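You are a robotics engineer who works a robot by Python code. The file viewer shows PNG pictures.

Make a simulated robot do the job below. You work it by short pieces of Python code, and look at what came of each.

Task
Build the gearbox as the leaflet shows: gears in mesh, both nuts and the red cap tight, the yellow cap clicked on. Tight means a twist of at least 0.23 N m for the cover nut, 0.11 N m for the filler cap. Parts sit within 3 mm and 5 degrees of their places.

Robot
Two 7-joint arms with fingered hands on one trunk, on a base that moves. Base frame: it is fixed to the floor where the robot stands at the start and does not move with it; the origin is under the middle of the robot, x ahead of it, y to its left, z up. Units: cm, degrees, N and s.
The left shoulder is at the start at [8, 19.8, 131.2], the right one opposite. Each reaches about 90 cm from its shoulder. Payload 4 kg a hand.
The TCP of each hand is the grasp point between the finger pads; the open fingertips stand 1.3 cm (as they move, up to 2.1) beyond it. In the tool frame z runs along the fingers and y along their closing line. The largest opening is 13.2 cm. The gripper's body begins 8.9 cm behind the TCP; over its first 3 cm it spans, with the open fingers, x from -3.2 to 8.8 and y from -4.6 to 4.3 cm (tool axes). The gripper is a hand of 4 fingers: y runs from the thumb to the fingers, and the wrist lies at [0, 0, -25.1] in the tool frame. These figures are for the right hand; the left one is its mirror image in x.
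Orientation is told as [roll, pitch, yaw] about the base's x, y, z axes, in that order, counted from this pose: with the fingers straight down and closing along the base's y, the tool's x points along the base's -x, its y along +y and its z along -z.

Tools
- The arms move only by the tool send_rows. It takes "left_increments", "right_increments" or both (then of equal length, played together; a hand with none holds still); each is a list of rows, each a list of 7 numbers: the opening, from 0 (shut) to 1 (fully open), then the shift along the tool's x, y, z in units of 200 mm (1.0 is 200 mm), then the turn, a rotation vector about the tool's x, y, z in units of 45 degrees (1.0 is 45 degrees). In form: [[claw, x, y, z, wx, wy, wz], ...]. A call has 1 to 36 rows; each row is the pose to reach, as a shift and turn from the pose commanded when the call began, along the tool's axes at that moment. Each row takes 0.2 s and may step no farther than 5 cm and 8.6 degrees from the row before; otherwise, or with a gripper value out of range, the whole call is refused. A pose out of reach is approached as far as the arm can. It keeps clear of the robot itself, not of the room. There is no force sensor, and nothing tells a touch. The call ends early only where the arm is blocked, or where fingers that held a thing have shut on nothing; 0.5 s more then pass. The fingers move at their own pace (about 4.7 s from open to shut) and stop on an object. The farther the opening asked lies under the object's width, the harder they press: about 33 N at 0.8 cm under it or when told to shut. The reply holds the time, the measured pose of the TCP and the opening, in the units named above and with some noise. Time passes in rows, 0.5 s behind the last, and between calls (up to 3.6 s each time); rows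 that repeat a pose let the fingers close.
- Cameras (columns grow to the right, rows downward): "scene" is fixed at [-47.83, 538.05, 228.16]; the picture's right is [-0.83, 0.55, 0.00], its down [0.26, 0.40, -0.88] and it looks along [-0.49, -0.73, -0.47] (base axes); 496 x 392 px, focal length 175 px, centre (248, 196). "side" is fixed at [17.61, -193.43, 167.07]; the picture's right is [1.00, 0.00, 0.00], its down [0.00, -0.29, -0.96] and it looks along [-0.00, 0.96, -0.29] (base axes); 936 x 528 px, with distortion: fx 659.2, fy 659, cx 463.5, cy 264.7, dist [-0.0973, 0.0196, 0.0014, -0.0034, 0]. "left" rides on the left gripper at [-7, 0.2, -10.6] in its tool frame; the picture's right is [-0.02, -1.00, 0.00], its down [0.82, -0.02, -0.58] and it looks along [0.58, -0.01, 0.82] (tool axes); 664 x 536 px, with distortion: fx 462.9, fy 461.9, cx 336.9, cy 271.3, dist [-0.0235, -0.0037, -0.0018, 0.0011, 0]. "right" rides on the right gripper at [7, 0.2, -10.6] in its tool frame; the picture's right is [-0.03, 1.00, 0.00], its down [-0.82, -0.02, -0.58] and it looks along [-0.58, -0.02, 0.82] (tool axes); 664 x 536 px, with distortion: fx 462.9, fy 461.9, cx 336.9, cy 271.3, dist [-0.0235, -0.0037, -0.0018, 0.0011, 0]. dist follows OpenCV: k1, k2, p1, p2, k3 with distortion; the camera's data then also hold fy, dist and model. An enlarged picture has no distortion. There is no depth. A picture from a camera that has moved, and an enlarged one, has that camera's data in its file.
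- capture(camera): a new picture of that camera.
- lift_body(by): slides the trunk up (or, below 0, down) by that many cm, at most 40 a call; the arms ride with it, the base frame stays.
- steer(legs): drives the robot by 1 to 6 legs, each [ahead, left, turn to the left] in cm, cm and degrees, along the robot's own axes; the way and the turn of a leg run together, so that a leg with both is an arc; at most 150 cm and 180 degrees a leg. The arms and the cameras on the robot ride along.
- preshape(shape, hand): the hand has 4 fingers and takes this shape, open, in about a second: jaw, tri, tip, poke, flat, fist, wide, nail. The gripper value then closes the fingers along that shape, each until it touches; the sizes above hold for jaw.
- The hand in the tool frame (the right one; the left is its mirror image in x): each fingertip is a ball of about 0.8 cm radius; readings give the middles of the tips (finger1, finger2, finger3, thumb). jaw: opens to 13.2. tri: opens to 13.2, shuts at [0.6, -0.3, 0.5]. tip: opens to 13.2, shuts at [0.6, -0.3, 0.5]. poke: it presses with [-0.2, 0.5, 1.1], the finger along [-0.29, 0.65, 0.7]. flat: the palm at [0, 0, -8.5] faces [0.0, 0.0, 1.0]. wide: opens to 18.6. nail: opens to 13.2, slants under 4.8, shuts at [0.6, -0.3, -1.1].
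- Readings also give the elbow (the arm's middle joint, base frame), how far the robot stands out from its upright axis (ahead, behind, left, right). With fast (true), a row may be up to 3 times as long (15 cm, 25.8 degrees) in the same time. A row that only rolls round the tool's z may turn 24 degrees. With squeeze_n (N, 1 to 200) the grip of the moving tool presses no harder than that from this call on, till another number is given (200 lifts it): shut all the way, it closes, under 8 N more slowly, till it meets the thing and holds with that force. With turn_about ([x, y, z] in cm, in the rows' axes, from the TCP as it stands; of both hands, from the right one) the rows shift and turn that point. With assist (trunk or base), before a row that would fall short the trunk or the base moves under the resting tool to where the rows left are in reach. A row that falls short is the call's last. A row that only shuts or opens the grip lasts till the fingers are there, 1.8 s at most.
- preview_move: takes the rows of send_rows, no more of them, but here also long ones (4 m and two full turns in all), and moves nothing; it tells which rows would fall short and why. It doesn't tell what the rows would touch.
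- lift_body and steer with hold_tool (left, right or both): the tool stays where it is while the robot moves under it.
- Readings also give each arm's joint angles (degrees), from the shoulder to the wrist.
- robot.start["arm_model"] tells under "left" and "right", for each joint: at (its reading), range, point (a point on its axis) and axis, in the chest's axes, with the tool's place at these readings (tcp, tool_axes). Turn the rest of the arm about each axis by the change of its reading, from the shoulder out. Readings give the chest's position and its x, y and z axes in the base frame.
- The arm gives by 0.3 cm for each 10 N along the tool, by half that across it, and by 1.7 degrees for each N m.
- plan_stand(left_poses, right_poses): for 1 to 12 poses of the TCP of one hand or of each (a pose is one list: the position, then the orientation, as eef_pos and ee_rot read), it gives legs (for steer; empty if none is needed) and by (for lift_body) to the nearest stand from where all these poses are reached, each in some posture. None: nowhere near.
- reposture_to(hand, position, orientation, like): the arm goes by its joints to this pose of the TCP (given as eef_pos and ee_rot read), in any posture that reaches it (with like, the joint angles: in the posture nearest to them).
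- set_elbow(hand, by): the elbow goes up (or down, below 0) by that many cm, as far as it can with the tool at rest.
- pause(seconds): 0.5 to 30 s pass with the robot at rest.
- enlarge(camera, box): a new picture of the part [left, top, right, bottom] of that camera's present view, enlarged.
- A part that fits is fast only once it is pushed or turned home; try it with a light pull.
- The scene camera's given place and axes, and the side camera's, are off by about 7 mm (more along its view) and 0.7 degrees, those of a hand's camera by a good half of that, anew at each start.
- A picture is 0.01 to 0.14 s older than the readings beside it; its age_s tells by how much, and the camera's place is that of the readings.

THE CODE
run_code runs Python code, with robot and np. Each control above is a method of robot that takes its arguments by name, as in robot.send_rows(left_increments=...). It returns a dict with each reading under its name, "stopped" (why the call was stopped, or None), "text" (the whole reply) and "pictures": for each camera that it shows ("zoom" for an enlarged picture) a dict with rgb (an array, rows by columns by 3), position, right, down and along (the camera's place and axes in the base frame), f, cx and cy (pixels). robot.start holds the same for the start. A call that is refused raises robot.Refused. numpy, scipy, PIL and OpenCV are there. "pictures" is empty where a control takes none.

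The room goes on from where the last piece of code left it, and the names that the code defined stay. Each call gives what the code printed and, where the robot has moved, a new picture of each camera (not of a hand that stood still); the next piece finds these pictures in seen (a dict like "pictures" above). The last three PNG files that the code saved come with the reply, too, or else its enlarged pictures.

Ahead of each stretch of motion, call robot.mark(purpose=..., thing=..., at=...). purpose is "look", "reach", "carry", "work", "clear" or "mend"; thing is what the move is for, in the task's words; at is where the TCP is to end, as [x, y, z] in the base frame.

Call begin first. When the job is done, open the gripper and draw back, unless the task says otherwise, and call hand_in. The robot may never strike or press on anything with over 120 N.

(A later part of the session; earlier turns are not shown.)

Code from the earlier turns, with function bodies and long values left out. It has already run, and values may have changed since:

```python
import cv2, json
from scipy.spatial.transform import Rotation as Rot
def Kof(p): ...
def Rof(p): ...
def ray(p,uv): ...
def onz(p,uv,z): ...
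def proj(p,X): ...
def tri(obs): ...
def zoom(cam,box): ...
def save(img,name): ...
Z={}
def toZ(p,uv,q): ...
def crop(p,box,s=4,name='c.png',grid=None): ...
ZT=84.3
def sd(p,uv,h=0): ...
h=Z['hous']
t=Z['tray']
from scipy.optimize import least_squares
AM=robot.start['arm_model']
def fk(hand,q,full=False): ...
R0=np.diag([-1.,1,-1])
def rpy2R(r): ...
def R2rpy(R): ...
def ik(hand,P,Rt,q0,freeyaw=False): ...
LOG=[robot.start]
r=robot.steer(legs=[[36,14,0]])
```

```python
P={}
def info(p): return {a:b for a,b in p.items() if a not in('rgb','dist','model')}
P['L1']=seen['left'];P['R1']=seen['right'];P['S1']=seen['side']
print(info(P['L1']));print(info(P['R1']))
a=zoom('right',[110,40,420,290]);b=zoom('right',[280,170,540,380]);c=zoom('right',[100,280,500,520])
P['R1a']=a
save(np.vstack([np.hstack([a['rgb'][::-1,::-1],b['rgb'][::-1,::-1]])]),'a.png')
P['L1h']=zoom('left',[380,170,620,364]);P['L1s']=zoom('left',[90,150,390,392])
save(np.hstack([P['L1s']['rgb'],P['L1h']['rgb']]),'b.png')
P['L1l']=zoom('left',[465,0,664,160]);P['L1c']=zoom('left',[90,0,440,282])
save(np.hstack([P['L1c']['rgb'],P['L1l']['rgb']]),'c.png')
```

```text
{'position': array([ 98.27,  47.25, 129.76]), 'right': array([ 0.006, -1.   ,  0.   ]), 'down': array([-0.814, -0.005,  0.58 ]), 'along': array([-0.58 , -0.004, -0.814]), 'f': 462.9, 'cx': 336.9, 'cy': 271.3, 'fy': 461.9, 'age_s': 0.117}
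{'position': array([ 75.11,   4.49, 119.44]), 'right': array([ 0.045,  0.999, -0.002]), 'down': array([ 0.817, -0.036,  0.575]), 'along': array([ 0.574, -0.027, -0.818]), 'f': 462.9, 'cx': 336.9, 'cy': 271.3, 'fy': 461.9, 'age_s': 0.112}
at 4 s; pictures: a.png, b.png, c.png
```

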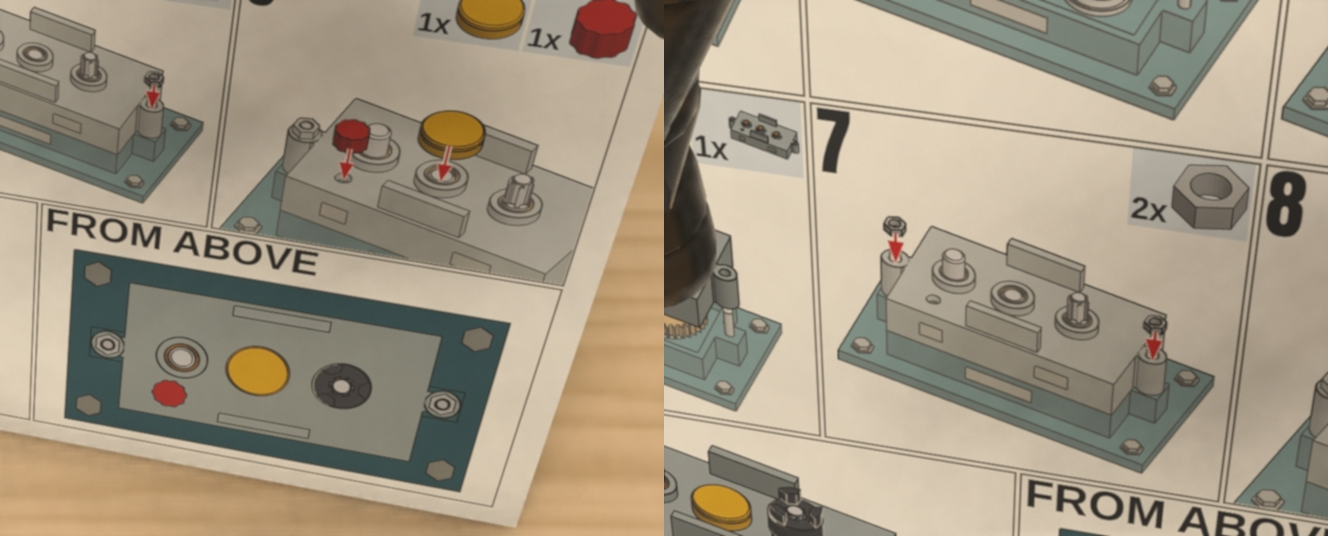

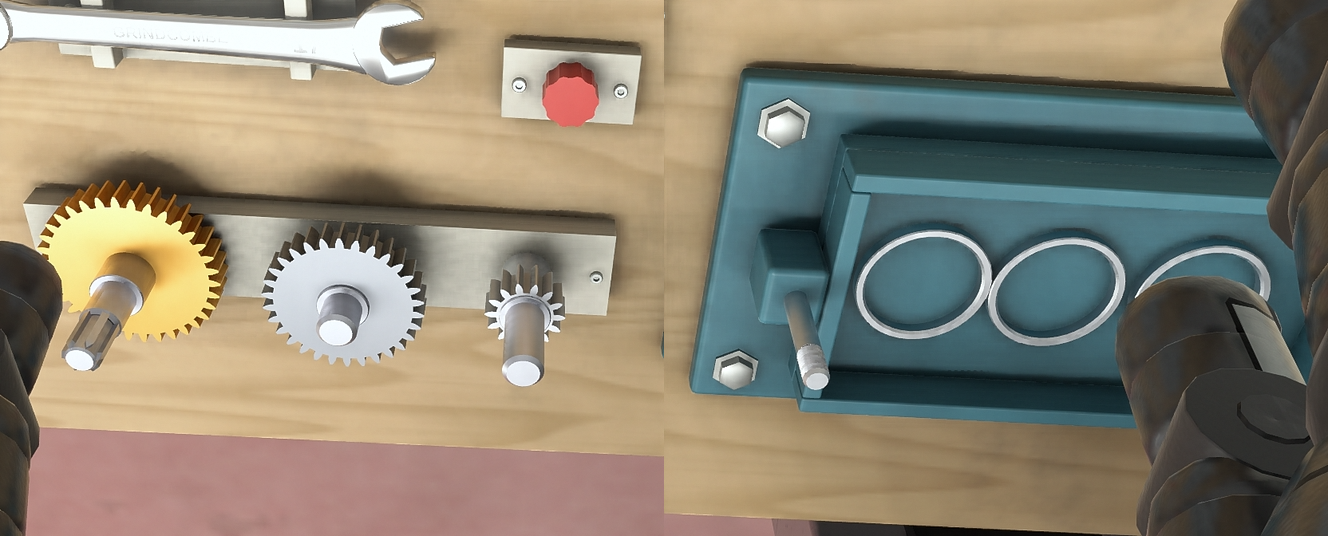

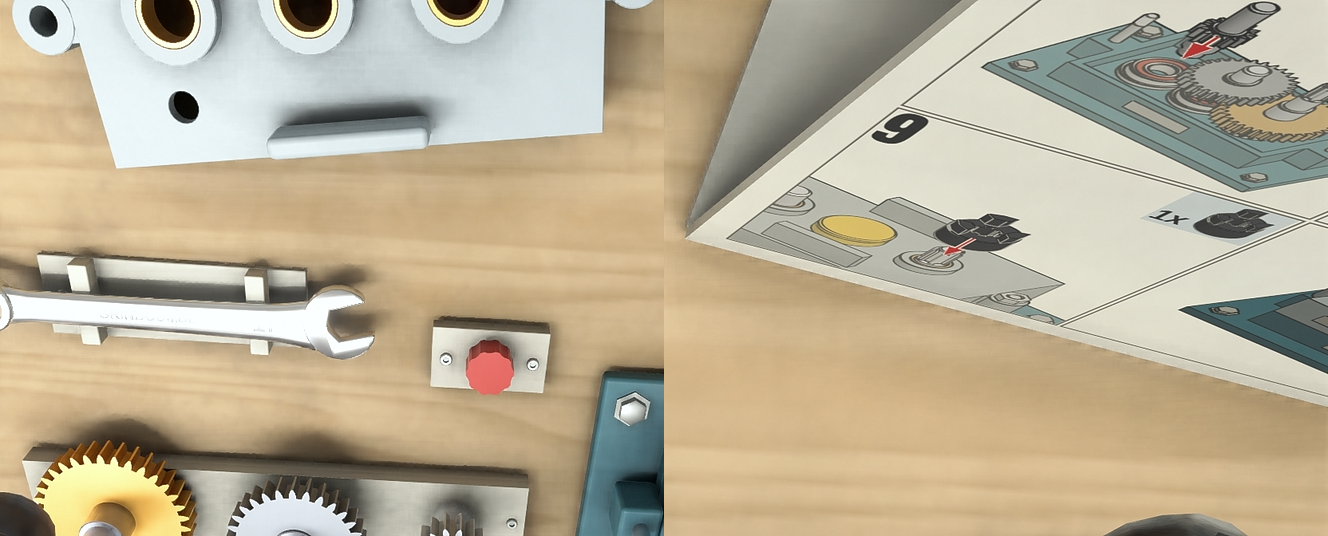

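```python
from scipy.interpolate import PchipInterpolator, CubicSpline
CAMT={'right':np.array([7,0.2,-10.6]),'left':np.array([-7,0.2,-10.6])}
ST={'r':LOG[-1]}
GR={'left':1.0,'right':1.0}
VIEWS={}
def pose(hand,r=None):
    r=r or ST['r']; return np.array(r[hand+'_eef_pos'],float),rpy2R(r[hand+'_ee_rot'])
CMD={h:pose(h) for h in('left','right')}
def show(r,hands):
    print('t',r['time_s'],'stopped',r['stopped'],'chest',r['chest position'],r['chest axes'][2])
    for h in hands:
        print(h,r[h+'_eef_pos'],r[h+'_ee_rot'],'w',r[h+'_width'],'q',r[h+'_joint angles'])
        print('   cmd',CMD[h][0],R2rpy(CMD[h][1]),'tips',r[h+'_fingertips'])
        if h in r['pictures']:
            a,b=campose(h,r['pictures'][h]);print('   cam-tcp',a,R2rpy(b))
# nominal camera axes in the tool frame
CAMR={h:Rof(robot.start['pictures'][h])@rpy2R(robot.start[h+'_ee_rot']) for h in('left','right')}
def campose(h,p):
    Rt=Rof(p).T@CAMR[h]; return np.array(p['position'])-Rt@CAMT[h],Rt
def torows(hand,poses):
    p0,Rc=CMD[hand];rows=[]
    for p,Rt,g in poses:
        rows.append([float(np.clip(g,0,1))]+list(Rc.T@(p-p0)/20)+list(Rot.from_matrix(Rc.T@Rt).as_rotvec(degrees=True)/45))
    return [[float(x) for x in r] for r in rows]
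def path(hand,wps,v=4.0,w=7.5,nmin=2,hold=0):
    """wps: (pos,rpy,opening cm or None); smooth path from the commanded pose"""
    p0,Rc=CMD[hand];e0=R2rpy(Rc)
    X=[np.r_[p0,e0,GR[hand]]]
    for p,e,g in wps:
        e=np.array([0,0,e] if np.isscalar(e) else e,float)
        if len(X)==1: X[0][5]+=360*np.round((e[2]-X[0][5])/360)
        X.append(np.r_[p,e,X[-1][6] if g is None else g/13.2])
    X=np.array(X);d=np.diff(X,axis=0)
    s=np.r_[0,np.cumsum(np.maximum(np.maximum(np.linalg.norm(d[:,:3],axis=1)/v,np.linalg.norm(d[:,3:6],axis=1)/w),0.2))]
    f=PchipInterpolator(s,X)
    for n in range(max(nmin,int(s[-1])),200):
        t=np.arange(n+1)/n;a=min(.5,2.0/n)
        u=np.where(t<a,t*t/(2*a),np.where(t>1-a,(1-a)-(1-t)**2/(2*a),t-a/2))/(1-a)
        Y=f(u*s[-1]);Rs=[rpy2R(y[3:6]) for y in Y]
        if np.linalg.norm(np.diff(Y[:,:3],axis=0),axis=1).max()<=min(v*1.15,4.9) and max(np.degrees(Rot.from_matrix(a_.T@b_).magnitude()) for a_,b_ in zip(Rs,Rs[1:]))<=min(w*1.12,8.5):break
    out=[(y[:3],R_,y[6]) for y,R_ in zip(Y[1:],Rs[1:])]
    return out+[out[-1]]*hold
def send(quiet=False,**kw):
    args={k:v for k,v in kw.items() if k not in('left','right')};hs=[h for h in('left','right') if kw.get(h)]
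    n=max(len(kw[h]) for h in hs)
    for h in hs: kw[h]=list(kw[h])+[kw[h][-1]]*(n-len(kw[h]))
    for i in range(0,n,36):
        for h in hs: args[h+'_increments']=torows(h,kw[h][i:i+36])
        r=robot.send_rows(**args);LOG.append(r);ST['r']=r
        for h in hs:
            l=kw[h][i:i+36][-1];CMD[h]=(np.array(l[0]),l[1]);GR[h]=float(np.clip(l[2],0,1))
        if r['stopped']:
            print(r['text']);break
    if not quiet or r['stopped']: show(r,hs)
    return r
def go(hand,wps,v=4.0,w=7.5,nmin=2,hold=0,**kw):
    return send(**{hand:path(hand,wps,v,w,nmin,hold)},**kw)
def prev(hand,poses):
    r=robot.preview_move(**{hand+'_increments':torows(hand,poses)});print(len(poses),'rows',r['text'][:600]);return r
for h in('left','right'):
    CMD[h]=campose(h,seen[h]);print(CMD[h][0],R2rpy(CMD[h][1]))
pp=path('right',[([78.5,-12,105],0,10),([77.5,-28.3,97],0,8)])
prev('right',pp)
robot.mark(purpose='reach',thing='bearing',at=[77.5,-28.3,97])
r=send(right=pp)
```

```text
[ 91.239  47.199 119.179] [ 0.104  0.154 -1.055]
[ 82.087   4.163 108.828] [-0.009  0.097 -1.025]
10 rows every row is in reach
right fingertips at the last pose, as now bent (base frame): [[75.3, -21.1, 96.4], [78.9, -21.1, 96.4], [78.8, -35.9, 96.4], [75.2, -35.9, 96.4]]
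t 7.0 stopped None chest [37.11, 13.57, 140.63] [0.002, 0.0001, 1.0]
right [77.08, -28.42, 96.77] [0.0, 0.2, -0.1] w 7.91 q [33.2, -19.6, 67.0, 60.2, 127.8, 137.6, 3.6]
   cmd [ 77.5 -28.3  97. ] [0. 0. 0.] tips [[1.87, 4.77, 0.52], [-1.76, 4.7, 0.47], [-1.74, -4.7, 0.53], [1.84, -4.76, 0.55]]
at 7 s; pictures: scene, right, side
```

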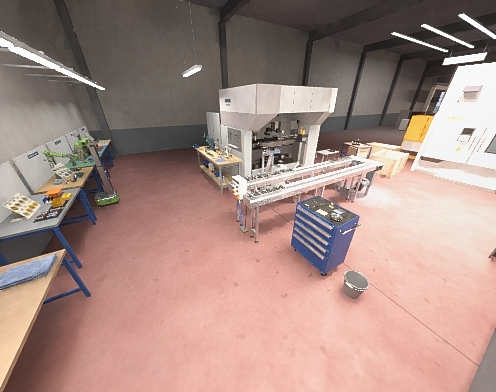

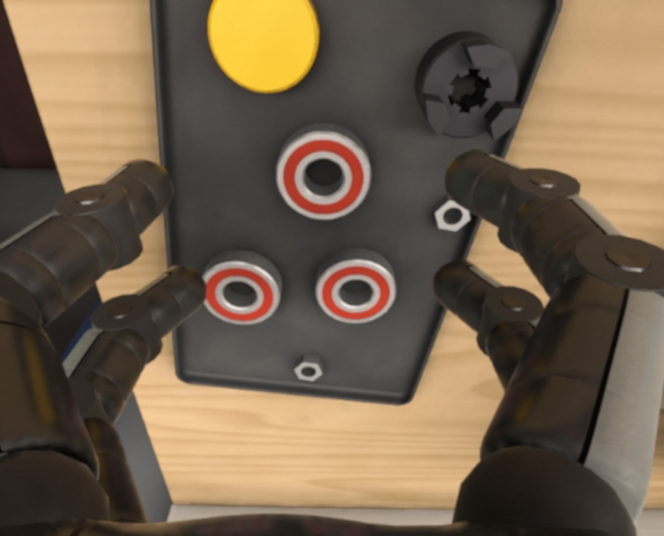

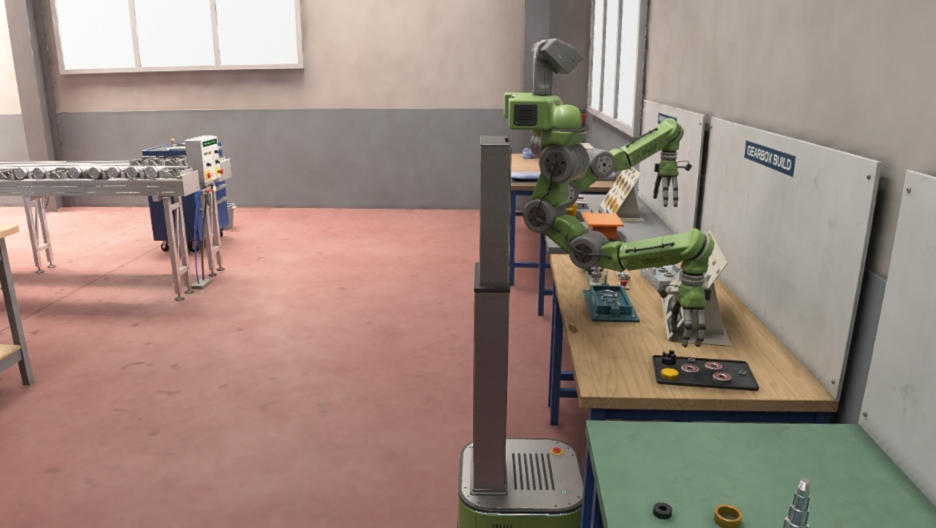

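```python
from scipy.ndimage import map_coordinates, gaussian_filter
def cap(c): return robot.capture(camera=c)['pictures'][c]
# mount corrections: (shift in camera axes cm, rotvec in camera axes deg)
COR={'right':np.zeros(6),'left':np.zeros(6),'side':np.zeros(6)}
def fix(p,cam=None,c=None):
    cam=cam or p['cam'];c=COR[cam] if c is None else c
    R_=Rof(p);q=dict(p);q['position']=np.array(p['position'])+R_.T@c[:3]
    Rn=Rot.from_rotvec(c[3:],degrees=True).as_matrix().T@R_
    q['right'],q['down'],q['along']=Rn;return q
def zat(cam,X,size):
    """enlarged picture around a point, size cm wide"""
    p=cap(cam);p['cam']=cam;pf=fix(p);uv=proj(pf,X);d=(np.array(X)-pf['position'])@pf['along']
    Hh,W=p['rgb'].shape[:2];w=min(W,max(size*p['f']/d,W/6));h=w*Hh/W
    x0=np.clip(uv[0]-w/2,0,W-w);y0=np.clip(uv[1]-h/2,0,Hh-h)
    z=zoom(cam,[x0,y0,x0+w,y0+h]);z['cam']=cam;z['t']=ST['r']['time_s'];z['read']=ST['r'];return z
def circ(c,r,th): return np.c_[c[0]+r*np.cos(th),c[1]+r*np.sin(th),np.full(len(th),c[2])]
def chan(p,ch):
    a=p['rgb'].astype(float)
    return {'g':a[...,1],'b':a[...,2],'r':a[...,0],'l':a.mean(2),'red':a[...,0]-a[...,1],'yel':a[...,0]-a[...,2]}[ch]
def fitc(p,c,r,ch='l',pol=0,srch=(0.3,0.12,0.06),arc=(0,360),n=120,fixr=False,ming=1.5,img=None):
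    """fit a level circle; pol=+1: brighter outside"""
    pf=fix(p);I=gaussian_filter(chan(p,ch),1.0);c=np.array(c,float);th=np.radians(np.linspace(arc[0],arc[1],n,endpoint=False)) if np.ndim(arc)==1 else np.radians(np.concatenate([np.arange(a,b,3.) for a,b in arc]))
    for s in srch:
        rr=np.linspace(-s,s,61);U=np.stack([proj(pf,circ(c,r+d,th)) for d in rr],1)
        V=map_coordinates(I,[U[...,1],U[...,0]],order=3,mode='nearest');step=np.linalg.norm(U[:,1]-U[:,0],axis=1)[:,None]
        G=np.gradient(V,axis=1)/step;G=np.abs(G) if pol==0 else G*pol
        k=G.argmax(1);ok=(k>0)&(k<60)&(G.max(1)>ming);uv=U[np.arange(len(th)),k]
        ok&=(uv[:,0]>2)&(uv[:,1]>2)&(uv[:,0]<I.shape[1]-3)&(uv[:,1]<I.shape[0]-3);uv=uv[ok]
        W=onz(pf,uv,c[2])[:,:2]
        f=lambda x:np.linalg.norm(W-x[:2],axis=1)-(r if fixr else x[2])
        so=least_squares(f,[c[0],c[1],r],loss='cauchy',f_scale=max(s/6,0.008));c[:2]=so.x[:2];r=r if fixr else so.x[2]
    e=f(so.x);g=np.abs(e)<max(0.015,3*np.median(np.abs(e)))
    if img is not None:
        for u in uv[g]: cv2.circle(img,(int(round(u[0])),int(round(u[1]))),1,(0,255,0),-1)
    return dict(c=c,r=r,uv=uv[g],rms=e[g].std(),n=int(g.sum()),p=p)
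def pr(n,f): print(n,f['c'],'r %.3f rms %.4f n %d'%(f['r'],f['rms'],f['n']))
def drawc(img,p,c,r,col=(0,255,255)):
    U=proj(fix(p),circ(c,r,np.radians(np.arange(0,360,6))))
    for u in U: cv2.circle(img,(int(round(u[0])),int(round(u[1]))),1,col,-1)
p=cap('right');p['cam']='right';P['R2']=p;print(campose('right',p)[0],R2rpy(campose('right',p)[1]))
pl=cap('left');pl['cam']='left';P['L2']=pl;print(campose('left',pl)[0],R2rpy(campose('left',pl)[1]),ST['r']['left_eef_pos'],ST['r']['left_ee_rot'])
OBS=[];ims=[]
for n,uv in [('b1',(323,175)),('b2',(355,291)),('b3',(241,292))]:
    X=onz(p,uv,86.0);z=zat('right',X,7);im=z['rgb'].copy()
    f=fitc(z,X,1.95,'g',1,img=im);pr(n,f);OBS.append((n,'bred',f))
    f2=fitc(z,f['c'],1.3,'g',-1,img=im);pr(n,f2);ims.append(im);drawc(im,z,f['c'],2.35)
save(np.hstack(ims),'a.png')
P['coup2']=zat('right',onz(p,(468,88),87),7);P['nut1_2']=zat('right',onz(p,(452,214),85.4),4);P['nut2_2']=zat('right',onz(p,(308,371),85.4),4);P['yel2']=zat('right',onz(p,(263,35),86),7)
save(np.hstack([P[k]['rgb'] for k in('coup2','nut1_2','nut2_2')]),'b.png')
z=zoom('side',[630,310,786,398]);z['cam']='side';P['S2']=z;save(z['rgb'],'c.png')
```

```text
[ 77.074 -28.518  96.809] [0.168 0.085 0.009]
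[ 91.027  46.914 119.327] [ 0.173  0.059 -1.082] [90.98, 46.94, 119.33] [-0.1, 0.0, -1.2]
b1 [ 79.505 -29.255  86.   ] r 1.997 rms 0.0024 n 120
b1 [ 79.507 -29.255  86.   ] r 1.411 rms 0.0015 n 120
b2 [ 86.801 -27.671  86.   ] r 1.992 rms 0.0035 n 120
b2 [ 86.802 -27.671  86.   ] r 1.409 rms 0.0023 n 120
b3 [ 86.73  -34.518  86.   ] r 1.990 rms 0.0036 n 110
b3 [ 86.731 -34.519  86.   ] r 1.408 rms 0.0025 n 120
at 7 s; pictures: a.png, b.png, c.png
```

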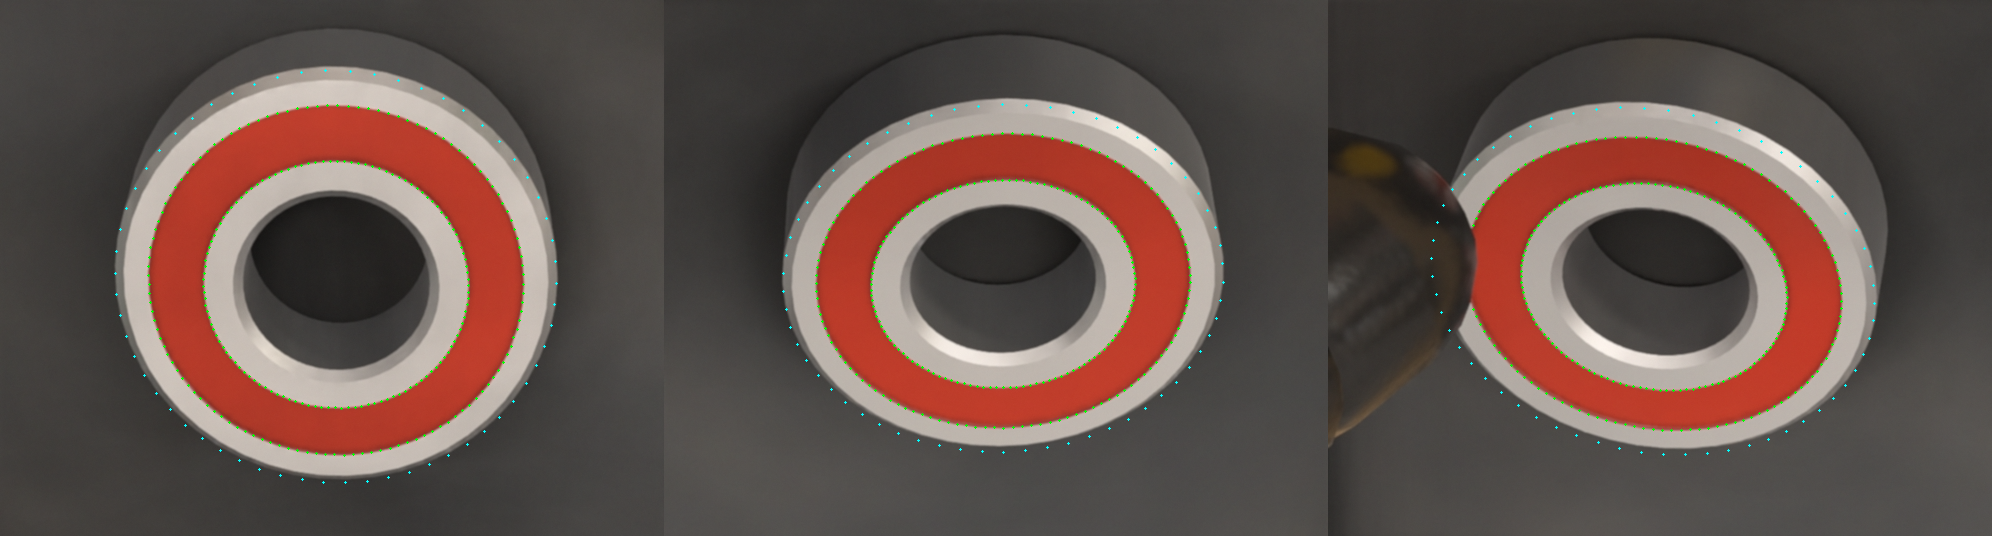

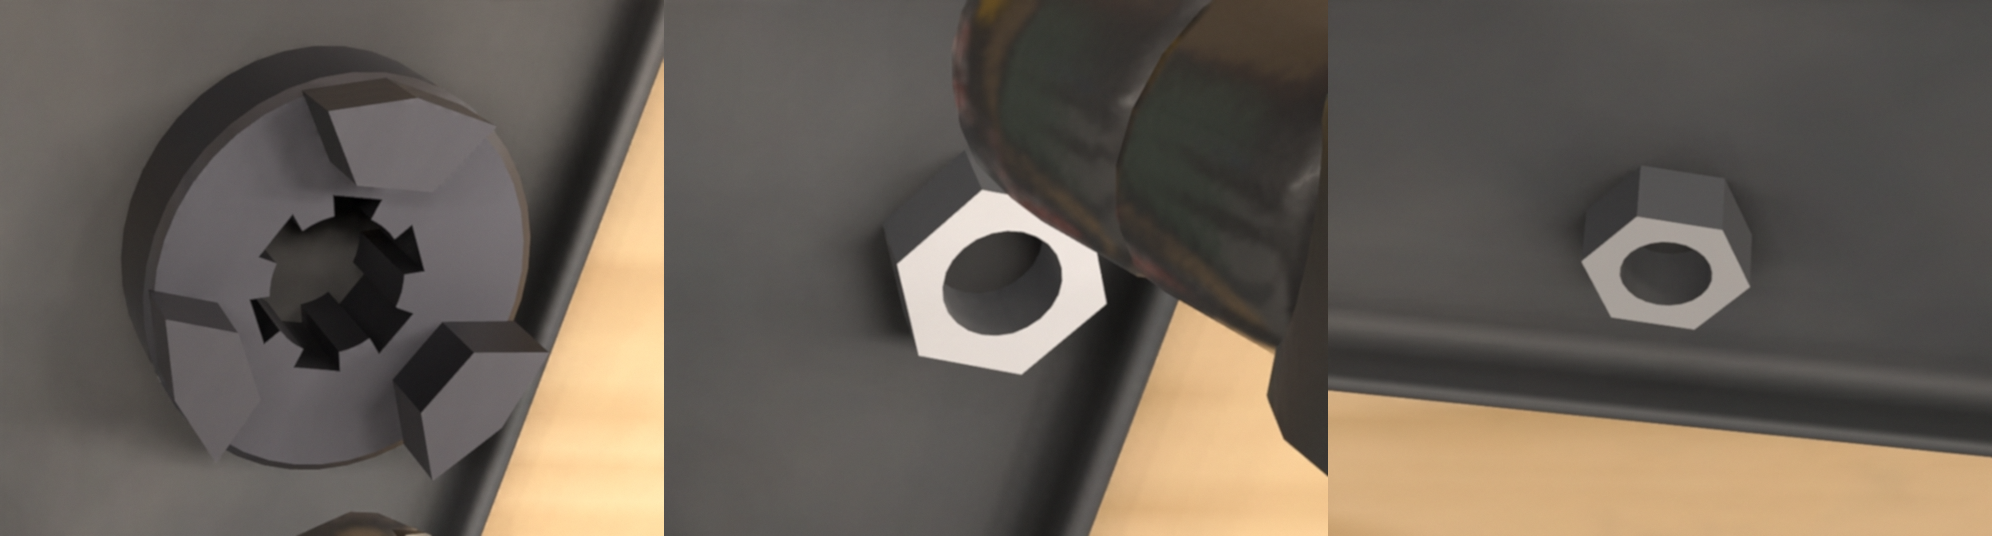

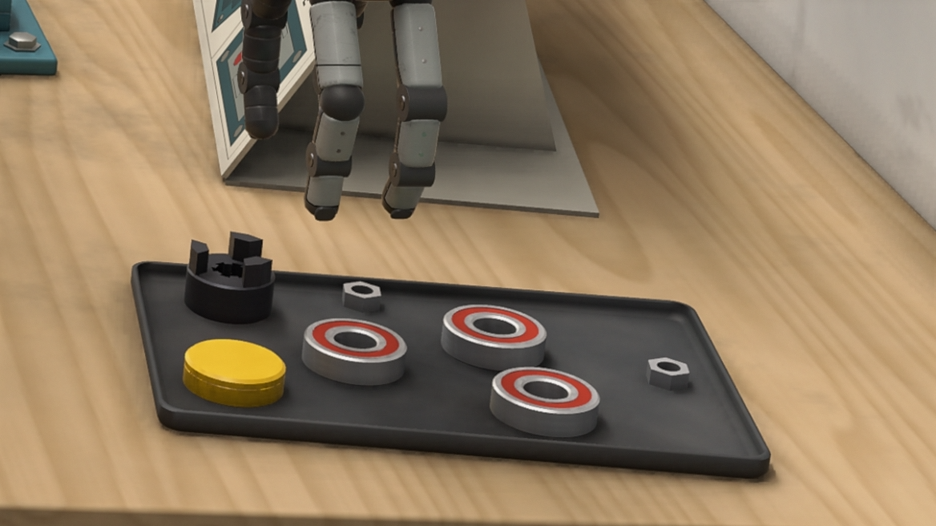

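```python
def tipsW(h,p,r=None):
    r=r or ST['r'];a,b=campose(h,p);return a+np.array(r[h+'_fingertips'])@b.T
def sph(p,X,rad,n=60):
    o=np.array(p['position']);d=X-o;D=np.linalg.norm(d);d/=D;e1=np.cross(d,p['down']);e1/=np.linalg.norm(e1);e2=np.cross(d,e1)
    a=np.arcsin(rad/D);th=np.linspace(0,2*np.pi,n,endpoint=False)
    return proj(p,o+D*(np.cos(a)*d+np.sin(a)*(np.cos(th)[:,None]*e1+np.sin(th)[:,None]*e2)))
FT={}
for h,pp_,nm in(('right',P['R2'],'a.png'),('left',P['L2'],'b.png')):
    T=tipsW(h,pp_);ims=[];FT[h]=[]
    for X in T:
        z=zat(h,X+[0,0,0.3],3.6);FT[h].append(z);im=z['rgb'].copy()
        im=(255*(im/255.)**0.6).astype(np.uint8)
        for u in sph(fix(z),X,0.8): cv2.circle(im,(int(u[0]),int(u[1])),1,(0,255,0),-1)
        ims.append(im)
    save(np.vstack([np.hstack(ims[:2]),np.hstack(ims[2:])]),nm)
z=zoom('side',[670,315,720,355]);save(z['rgb'],'c.png')
```

```text
at 7 s; pictures: a.png, b.png, c.png
```

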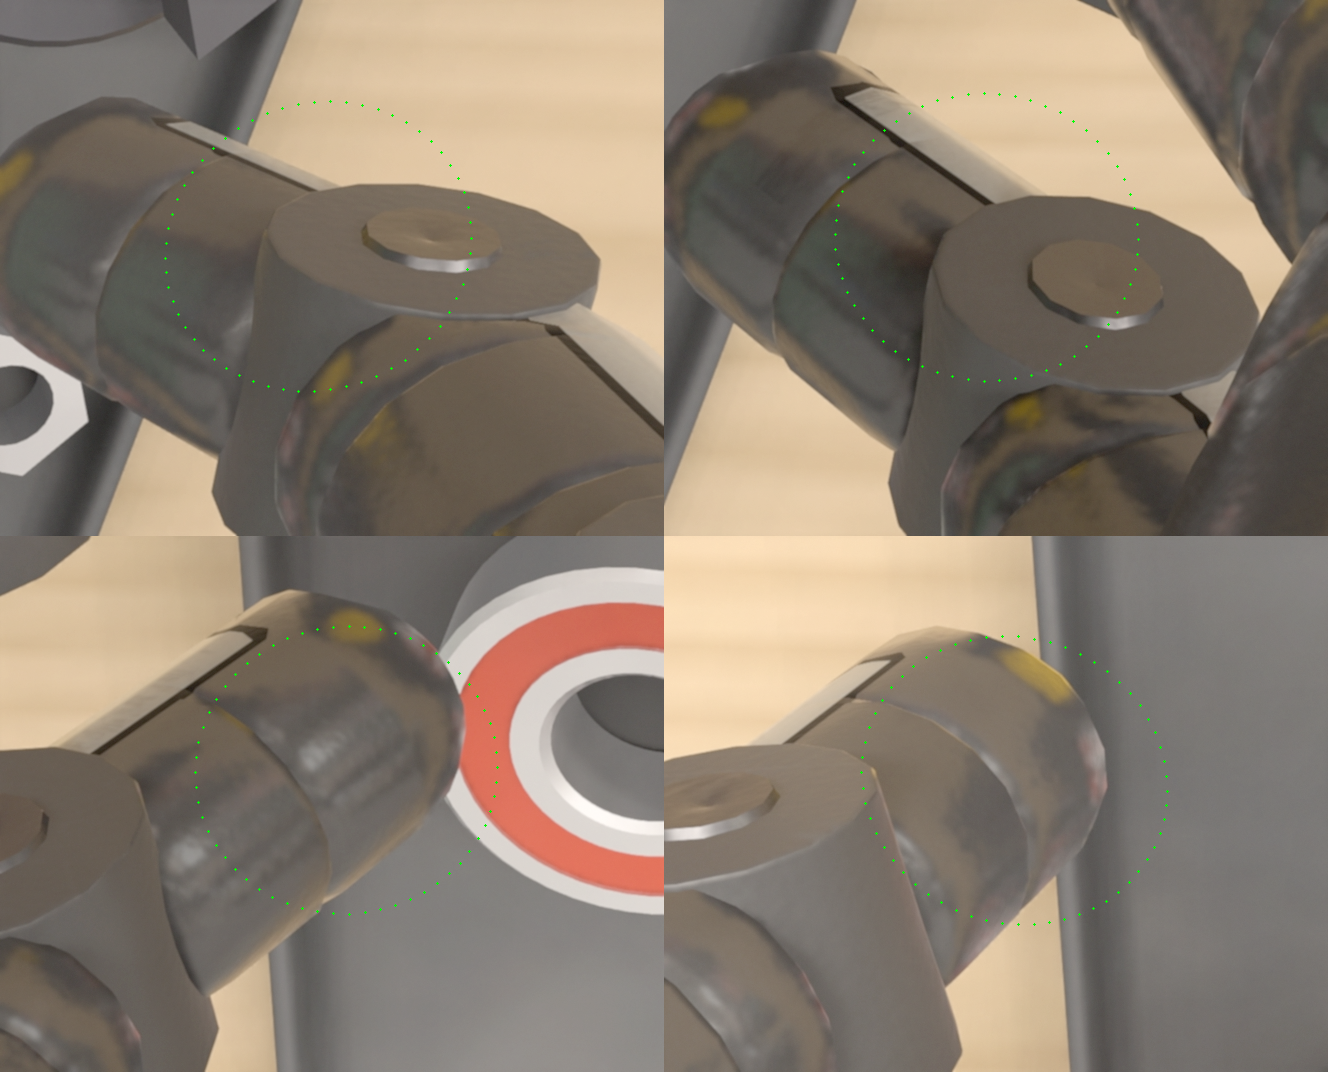

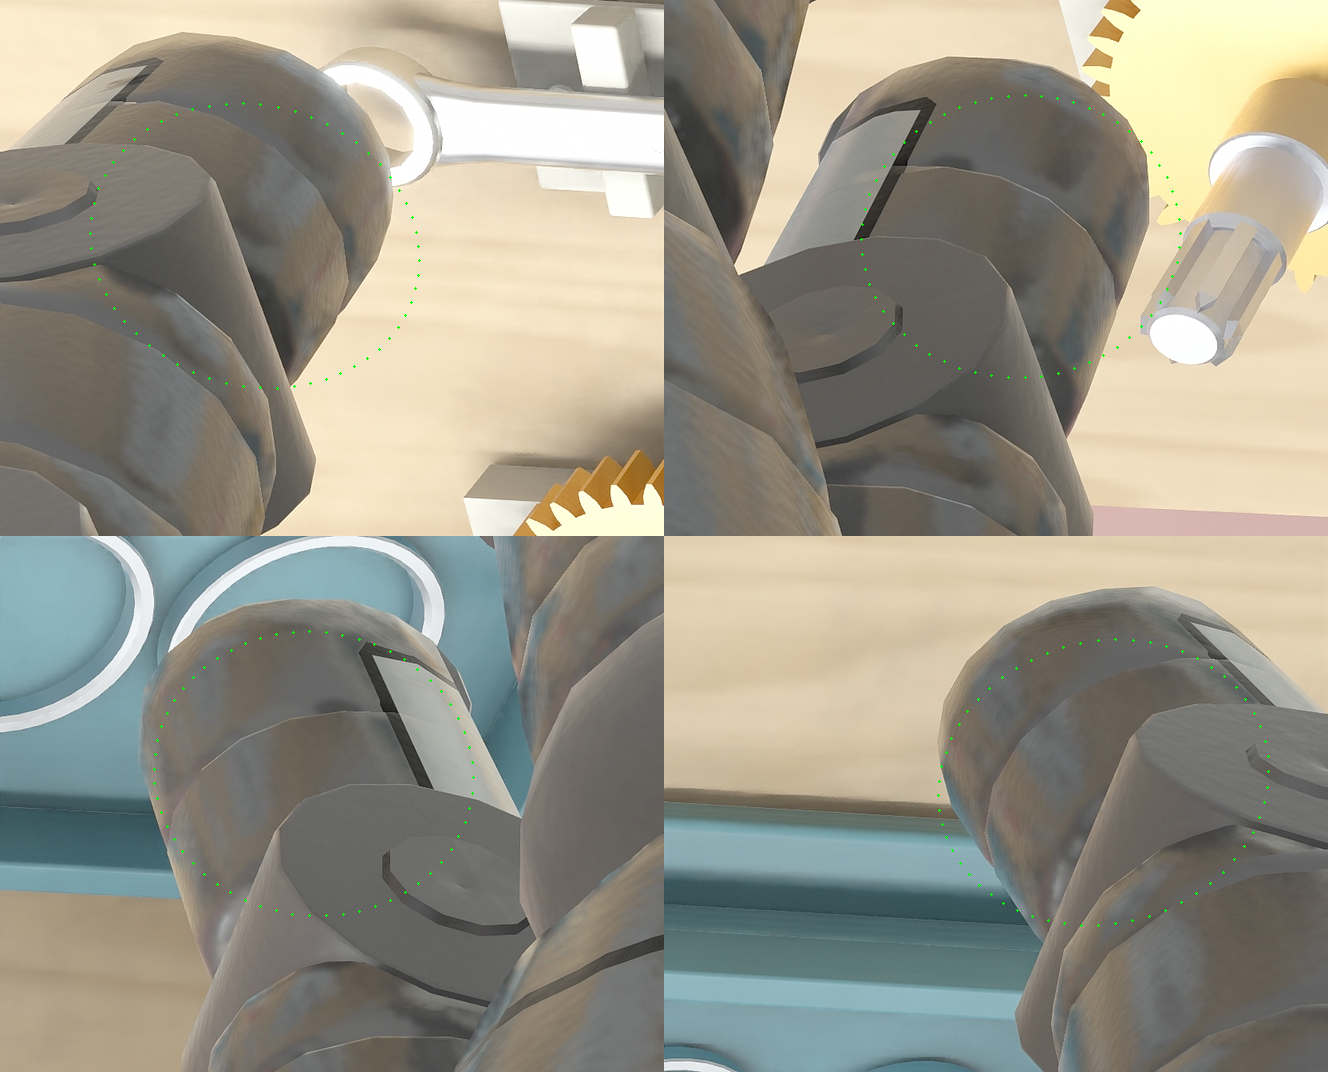

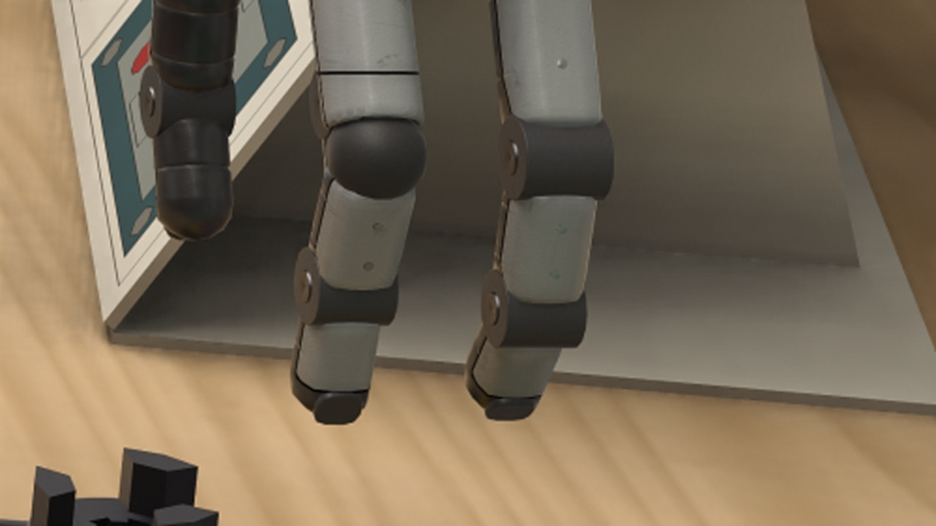

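```python
man={'right':[[(0,152),(40,120),(75,103),(110,97)],
              [(0,150),(12,110),(45,77),(100,57),(4,195)],
              [(463,195),(455,155),(430,110),(390,80),(340,60),(455,240)],
              [(441,238),(435,200),(405,150),(360,112),(310,95),(432,280)]],
     'left':[[(392,185),(383,140),(355,95),(310,62),(250,40),(187,33)],
              [(484,170),(470,125),(440,90),(400,68),(330,57),(260,67)],
              [(141,195),(148,150),(175,110),(210,84),(260,67),(310,62)],
              [(274,200),(283,155),(312,110),(355,77),(410,57),(470,51)]]}
# outline of the near right finger from the nut picture
extra=[(P['nut1_2'],0,[(289,70),(292,110),(312,160),(296,15)])]
def sphres(h,c,rad=0.8):
    out=[];T=tipsW(h,FT[h][0],FT[h][0]['read'])
    items=[(FT[h][i],i,man[h][i]) for i in range(4)]+(extra if h=='right' else [])
    for z,i,uv in items:
        pf=fix(z,h,c);v=ray(pf,uv);out+=list(np.linalg.norm(np.cross(v,T[i]-pf['position']),axis=1)-rad)
    if h=='right':
        p0=robot.start['pictures']['right'];T=tipsW(h,p0,robot.start);pf=fix(p0,h,c)
        for i,uv in enumerate([[(547,180),(553,159),(570,149)],[(520,283),(526,266),(540,259)],[(122,293),(116,276),(100,268.5)],[(84,191),(76,173),(55,163)]]):
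            out+=list(np.linalg.norm(np.cross(ray(pf,uv),T[i]-pf['position']),axis=1)-rad)
    return np.array(out)
PRI=np.array([.4,.4,.8,.4,.4,.4])
for h in('right','left'):
    s=least_squares(lambda c:np.r_[sphres(h,c)/0.05,c/PRI],np.zeros(6));COR[h]=s.x
    print(h,s.x,'tool shift',CAMR[h].T@s.x[:3]);print(sphres(h,s.x).round(2))
for h,pp_,nm in(('right',P['R2'],'a.png'),('left',P['L2'],'b.png')):
    T=tipsW(h,pp_);ims=[];FT[h+'2']=[]
    for X in T:
        z=zat(h,X+[0,0,0.3],4.2);FT[h+'2'].append(z);im=z['rgb'].copy()
        im=(255*(im/255.)**0.6).astype(np.uint8)
        for u in sph(fix(z),X,0.8): cv2.circle(im,(int(u[0]),int(u[1])),1,(0,255,0),-1)
        ims.append(im)
    save(np.vstack([np.hstack(ims[:2]),np.hstack(ims[2:])]),nm)
```

```text
right [ 0.906  0.334 -1.15   0.154 -0.689  0.278] tool shift [ 0.365  0.918 -1.131]
[ 0.08  0.05  0.03  0.01  0.03  0.04  0.01 -0.05 -0.    0.18  0.13  0.08  0.01 -0.04  0.2  -0.03 -0.02 -0.01  0.03  0.06 -0.05  0.1   0.11  0.11  0.1  -0.13
 -0.06 -0.03 -0.05 -0.04 -0.05 -0.04 -0.06 -0.06 -0.11  0.04  0.15]
left [ 0.014  0.365  0.134  0.429  0.302 -0.194] tool shift [ 0.374 -0.023 -0.102]
[-0.    0.03  0.05  0.04  0.04  0.05 -0.01 -0.01 -0.02 -0.04 -0.07 -0.05  0.03  0.03  0.01 -0.01 -0.04 -0.04 -0.02  0.    0.02  0.02  0.02  0.03]
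at 7 s; pictures: a.png, b.png
```

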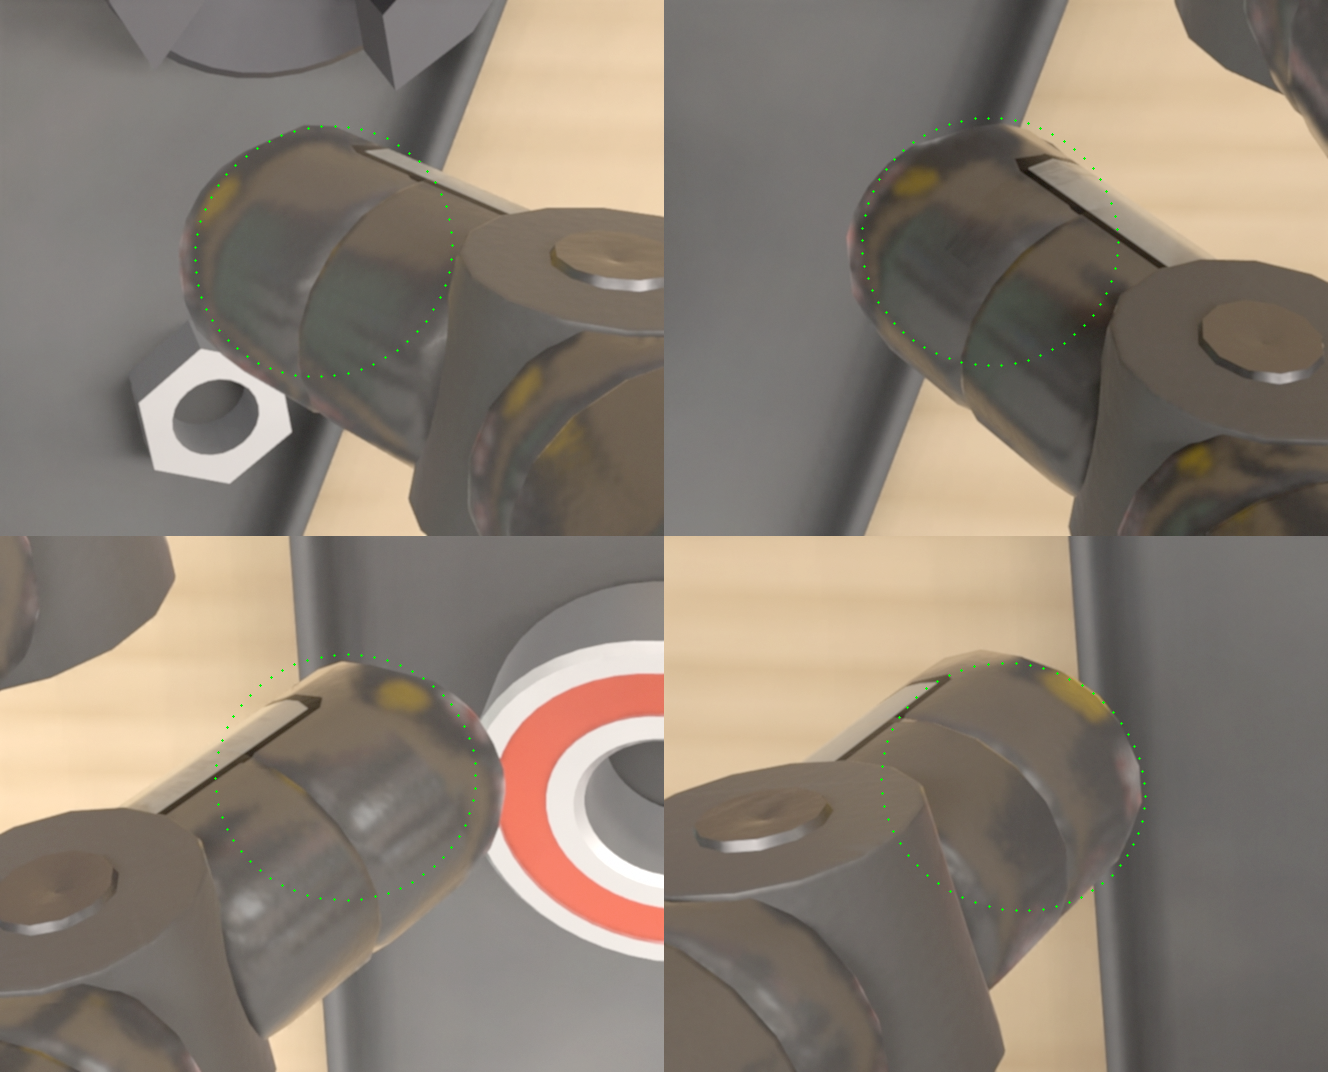

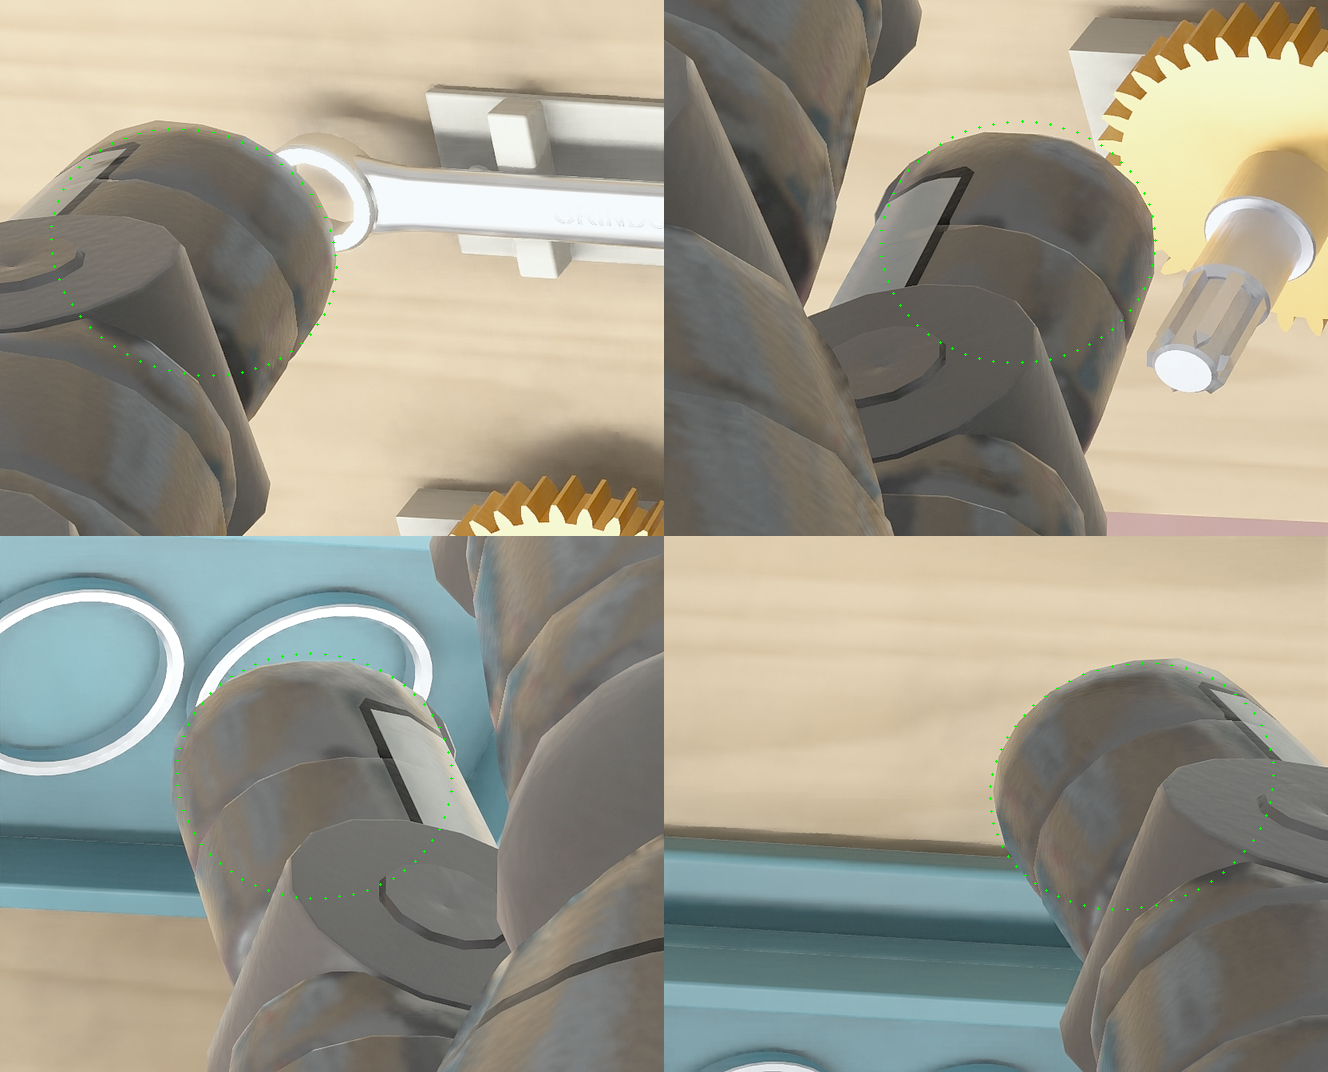

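```python
OBS=[]
def bearing(cam,n,X,add=True,size=7,arc=(0,360)):
    z=zat(cam,X,size);im=z['rgb'].copy()
    f=fitc(z,X,2.0,'red',-1,srch=(0.6,0.25,0.1),arc=arc,ming=4)
    f=fitc(z,f['c'],f['r'],'g',1,srch=(0.06,0.04),img=im,arc=arc,ming=5)
    f2=fitc(z,f['c'],f['r']*0.707,'g',-1,srch=(0.08,0.04),img=im,ming=5)
    pr(n,f)
    if add: OBS.append((n,'bo',f));OBS.append((n,'bi',f2))
    return f,im
B={}
for n,uv in [('b1',(323,175)),('b2',(355,291)),('b3',(241,292))]:
    B[n]=bearing('right',n,onz(fix(P['R2']),uv,87.1))[0]['c']
def dist_joint(z,uv,xpl,h='right'):
    a,b=campose(h,z);pf=fix(z);o=b.T@(pf['position']-a);v=b.T@ray(pf,uv)[0];return o+v*(xpl-o[0])/v[0]
print(dist_joint(FT['right'][0],(432,233),2.8),dist_joint(FT['right'][1],(432,279),-0.8),dist_joint(FT['right2'][2],(55,347),-0.8),dist_joint(FT['right2'][3],(98,278),2.8))
tg=[B['b3'][0],B['b3'][1],92.0]
robot.mark(purpose='reach',thing='bearing',at=tg)
r=go('right',[(tg,86,6.2)],hold=1)
```

```text
b1 [ 79.074 -28.594  87.1  ] r 1.997 rms 0.0033 n 120
b2 [ 86.366 -27.089  87.1  ] r 1.988 rms 0.0057 n 120
b3 [ 86.258 -33.943  87.1  ] r 1.992 rms 0.0060 n 111
[ 2.8    5.682 -1.688] [-0.8    5.609 -1.744] [-0.8   -5.474 -1.651] [ 2.8   -5.041 -1.809]
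t 10.8 stopped None chest [37.31, 13.48, 140.8] [0.0026, -0.0004, 1.0]
right [85.83, -34.26, 92.03] [0.1, 0.0, 85.9] w 6.26 q [33.1, 8.5, 52.9, 31.5, 142.5, 113.6, -67.5]
   cmd [ 86.258 -33.943  92.   ] [ 0.  0. 86.] tips [[1.81, 3.91, 0.52], [-1.8, 3.92, 0.48], [-1.86, -3.93, 0.51], [1.77, -3.86, 0.47]]
at 11 s; pictures: scene, right, side, 085_zoom.png, 087_zoom.png, 089_zoom.png
```

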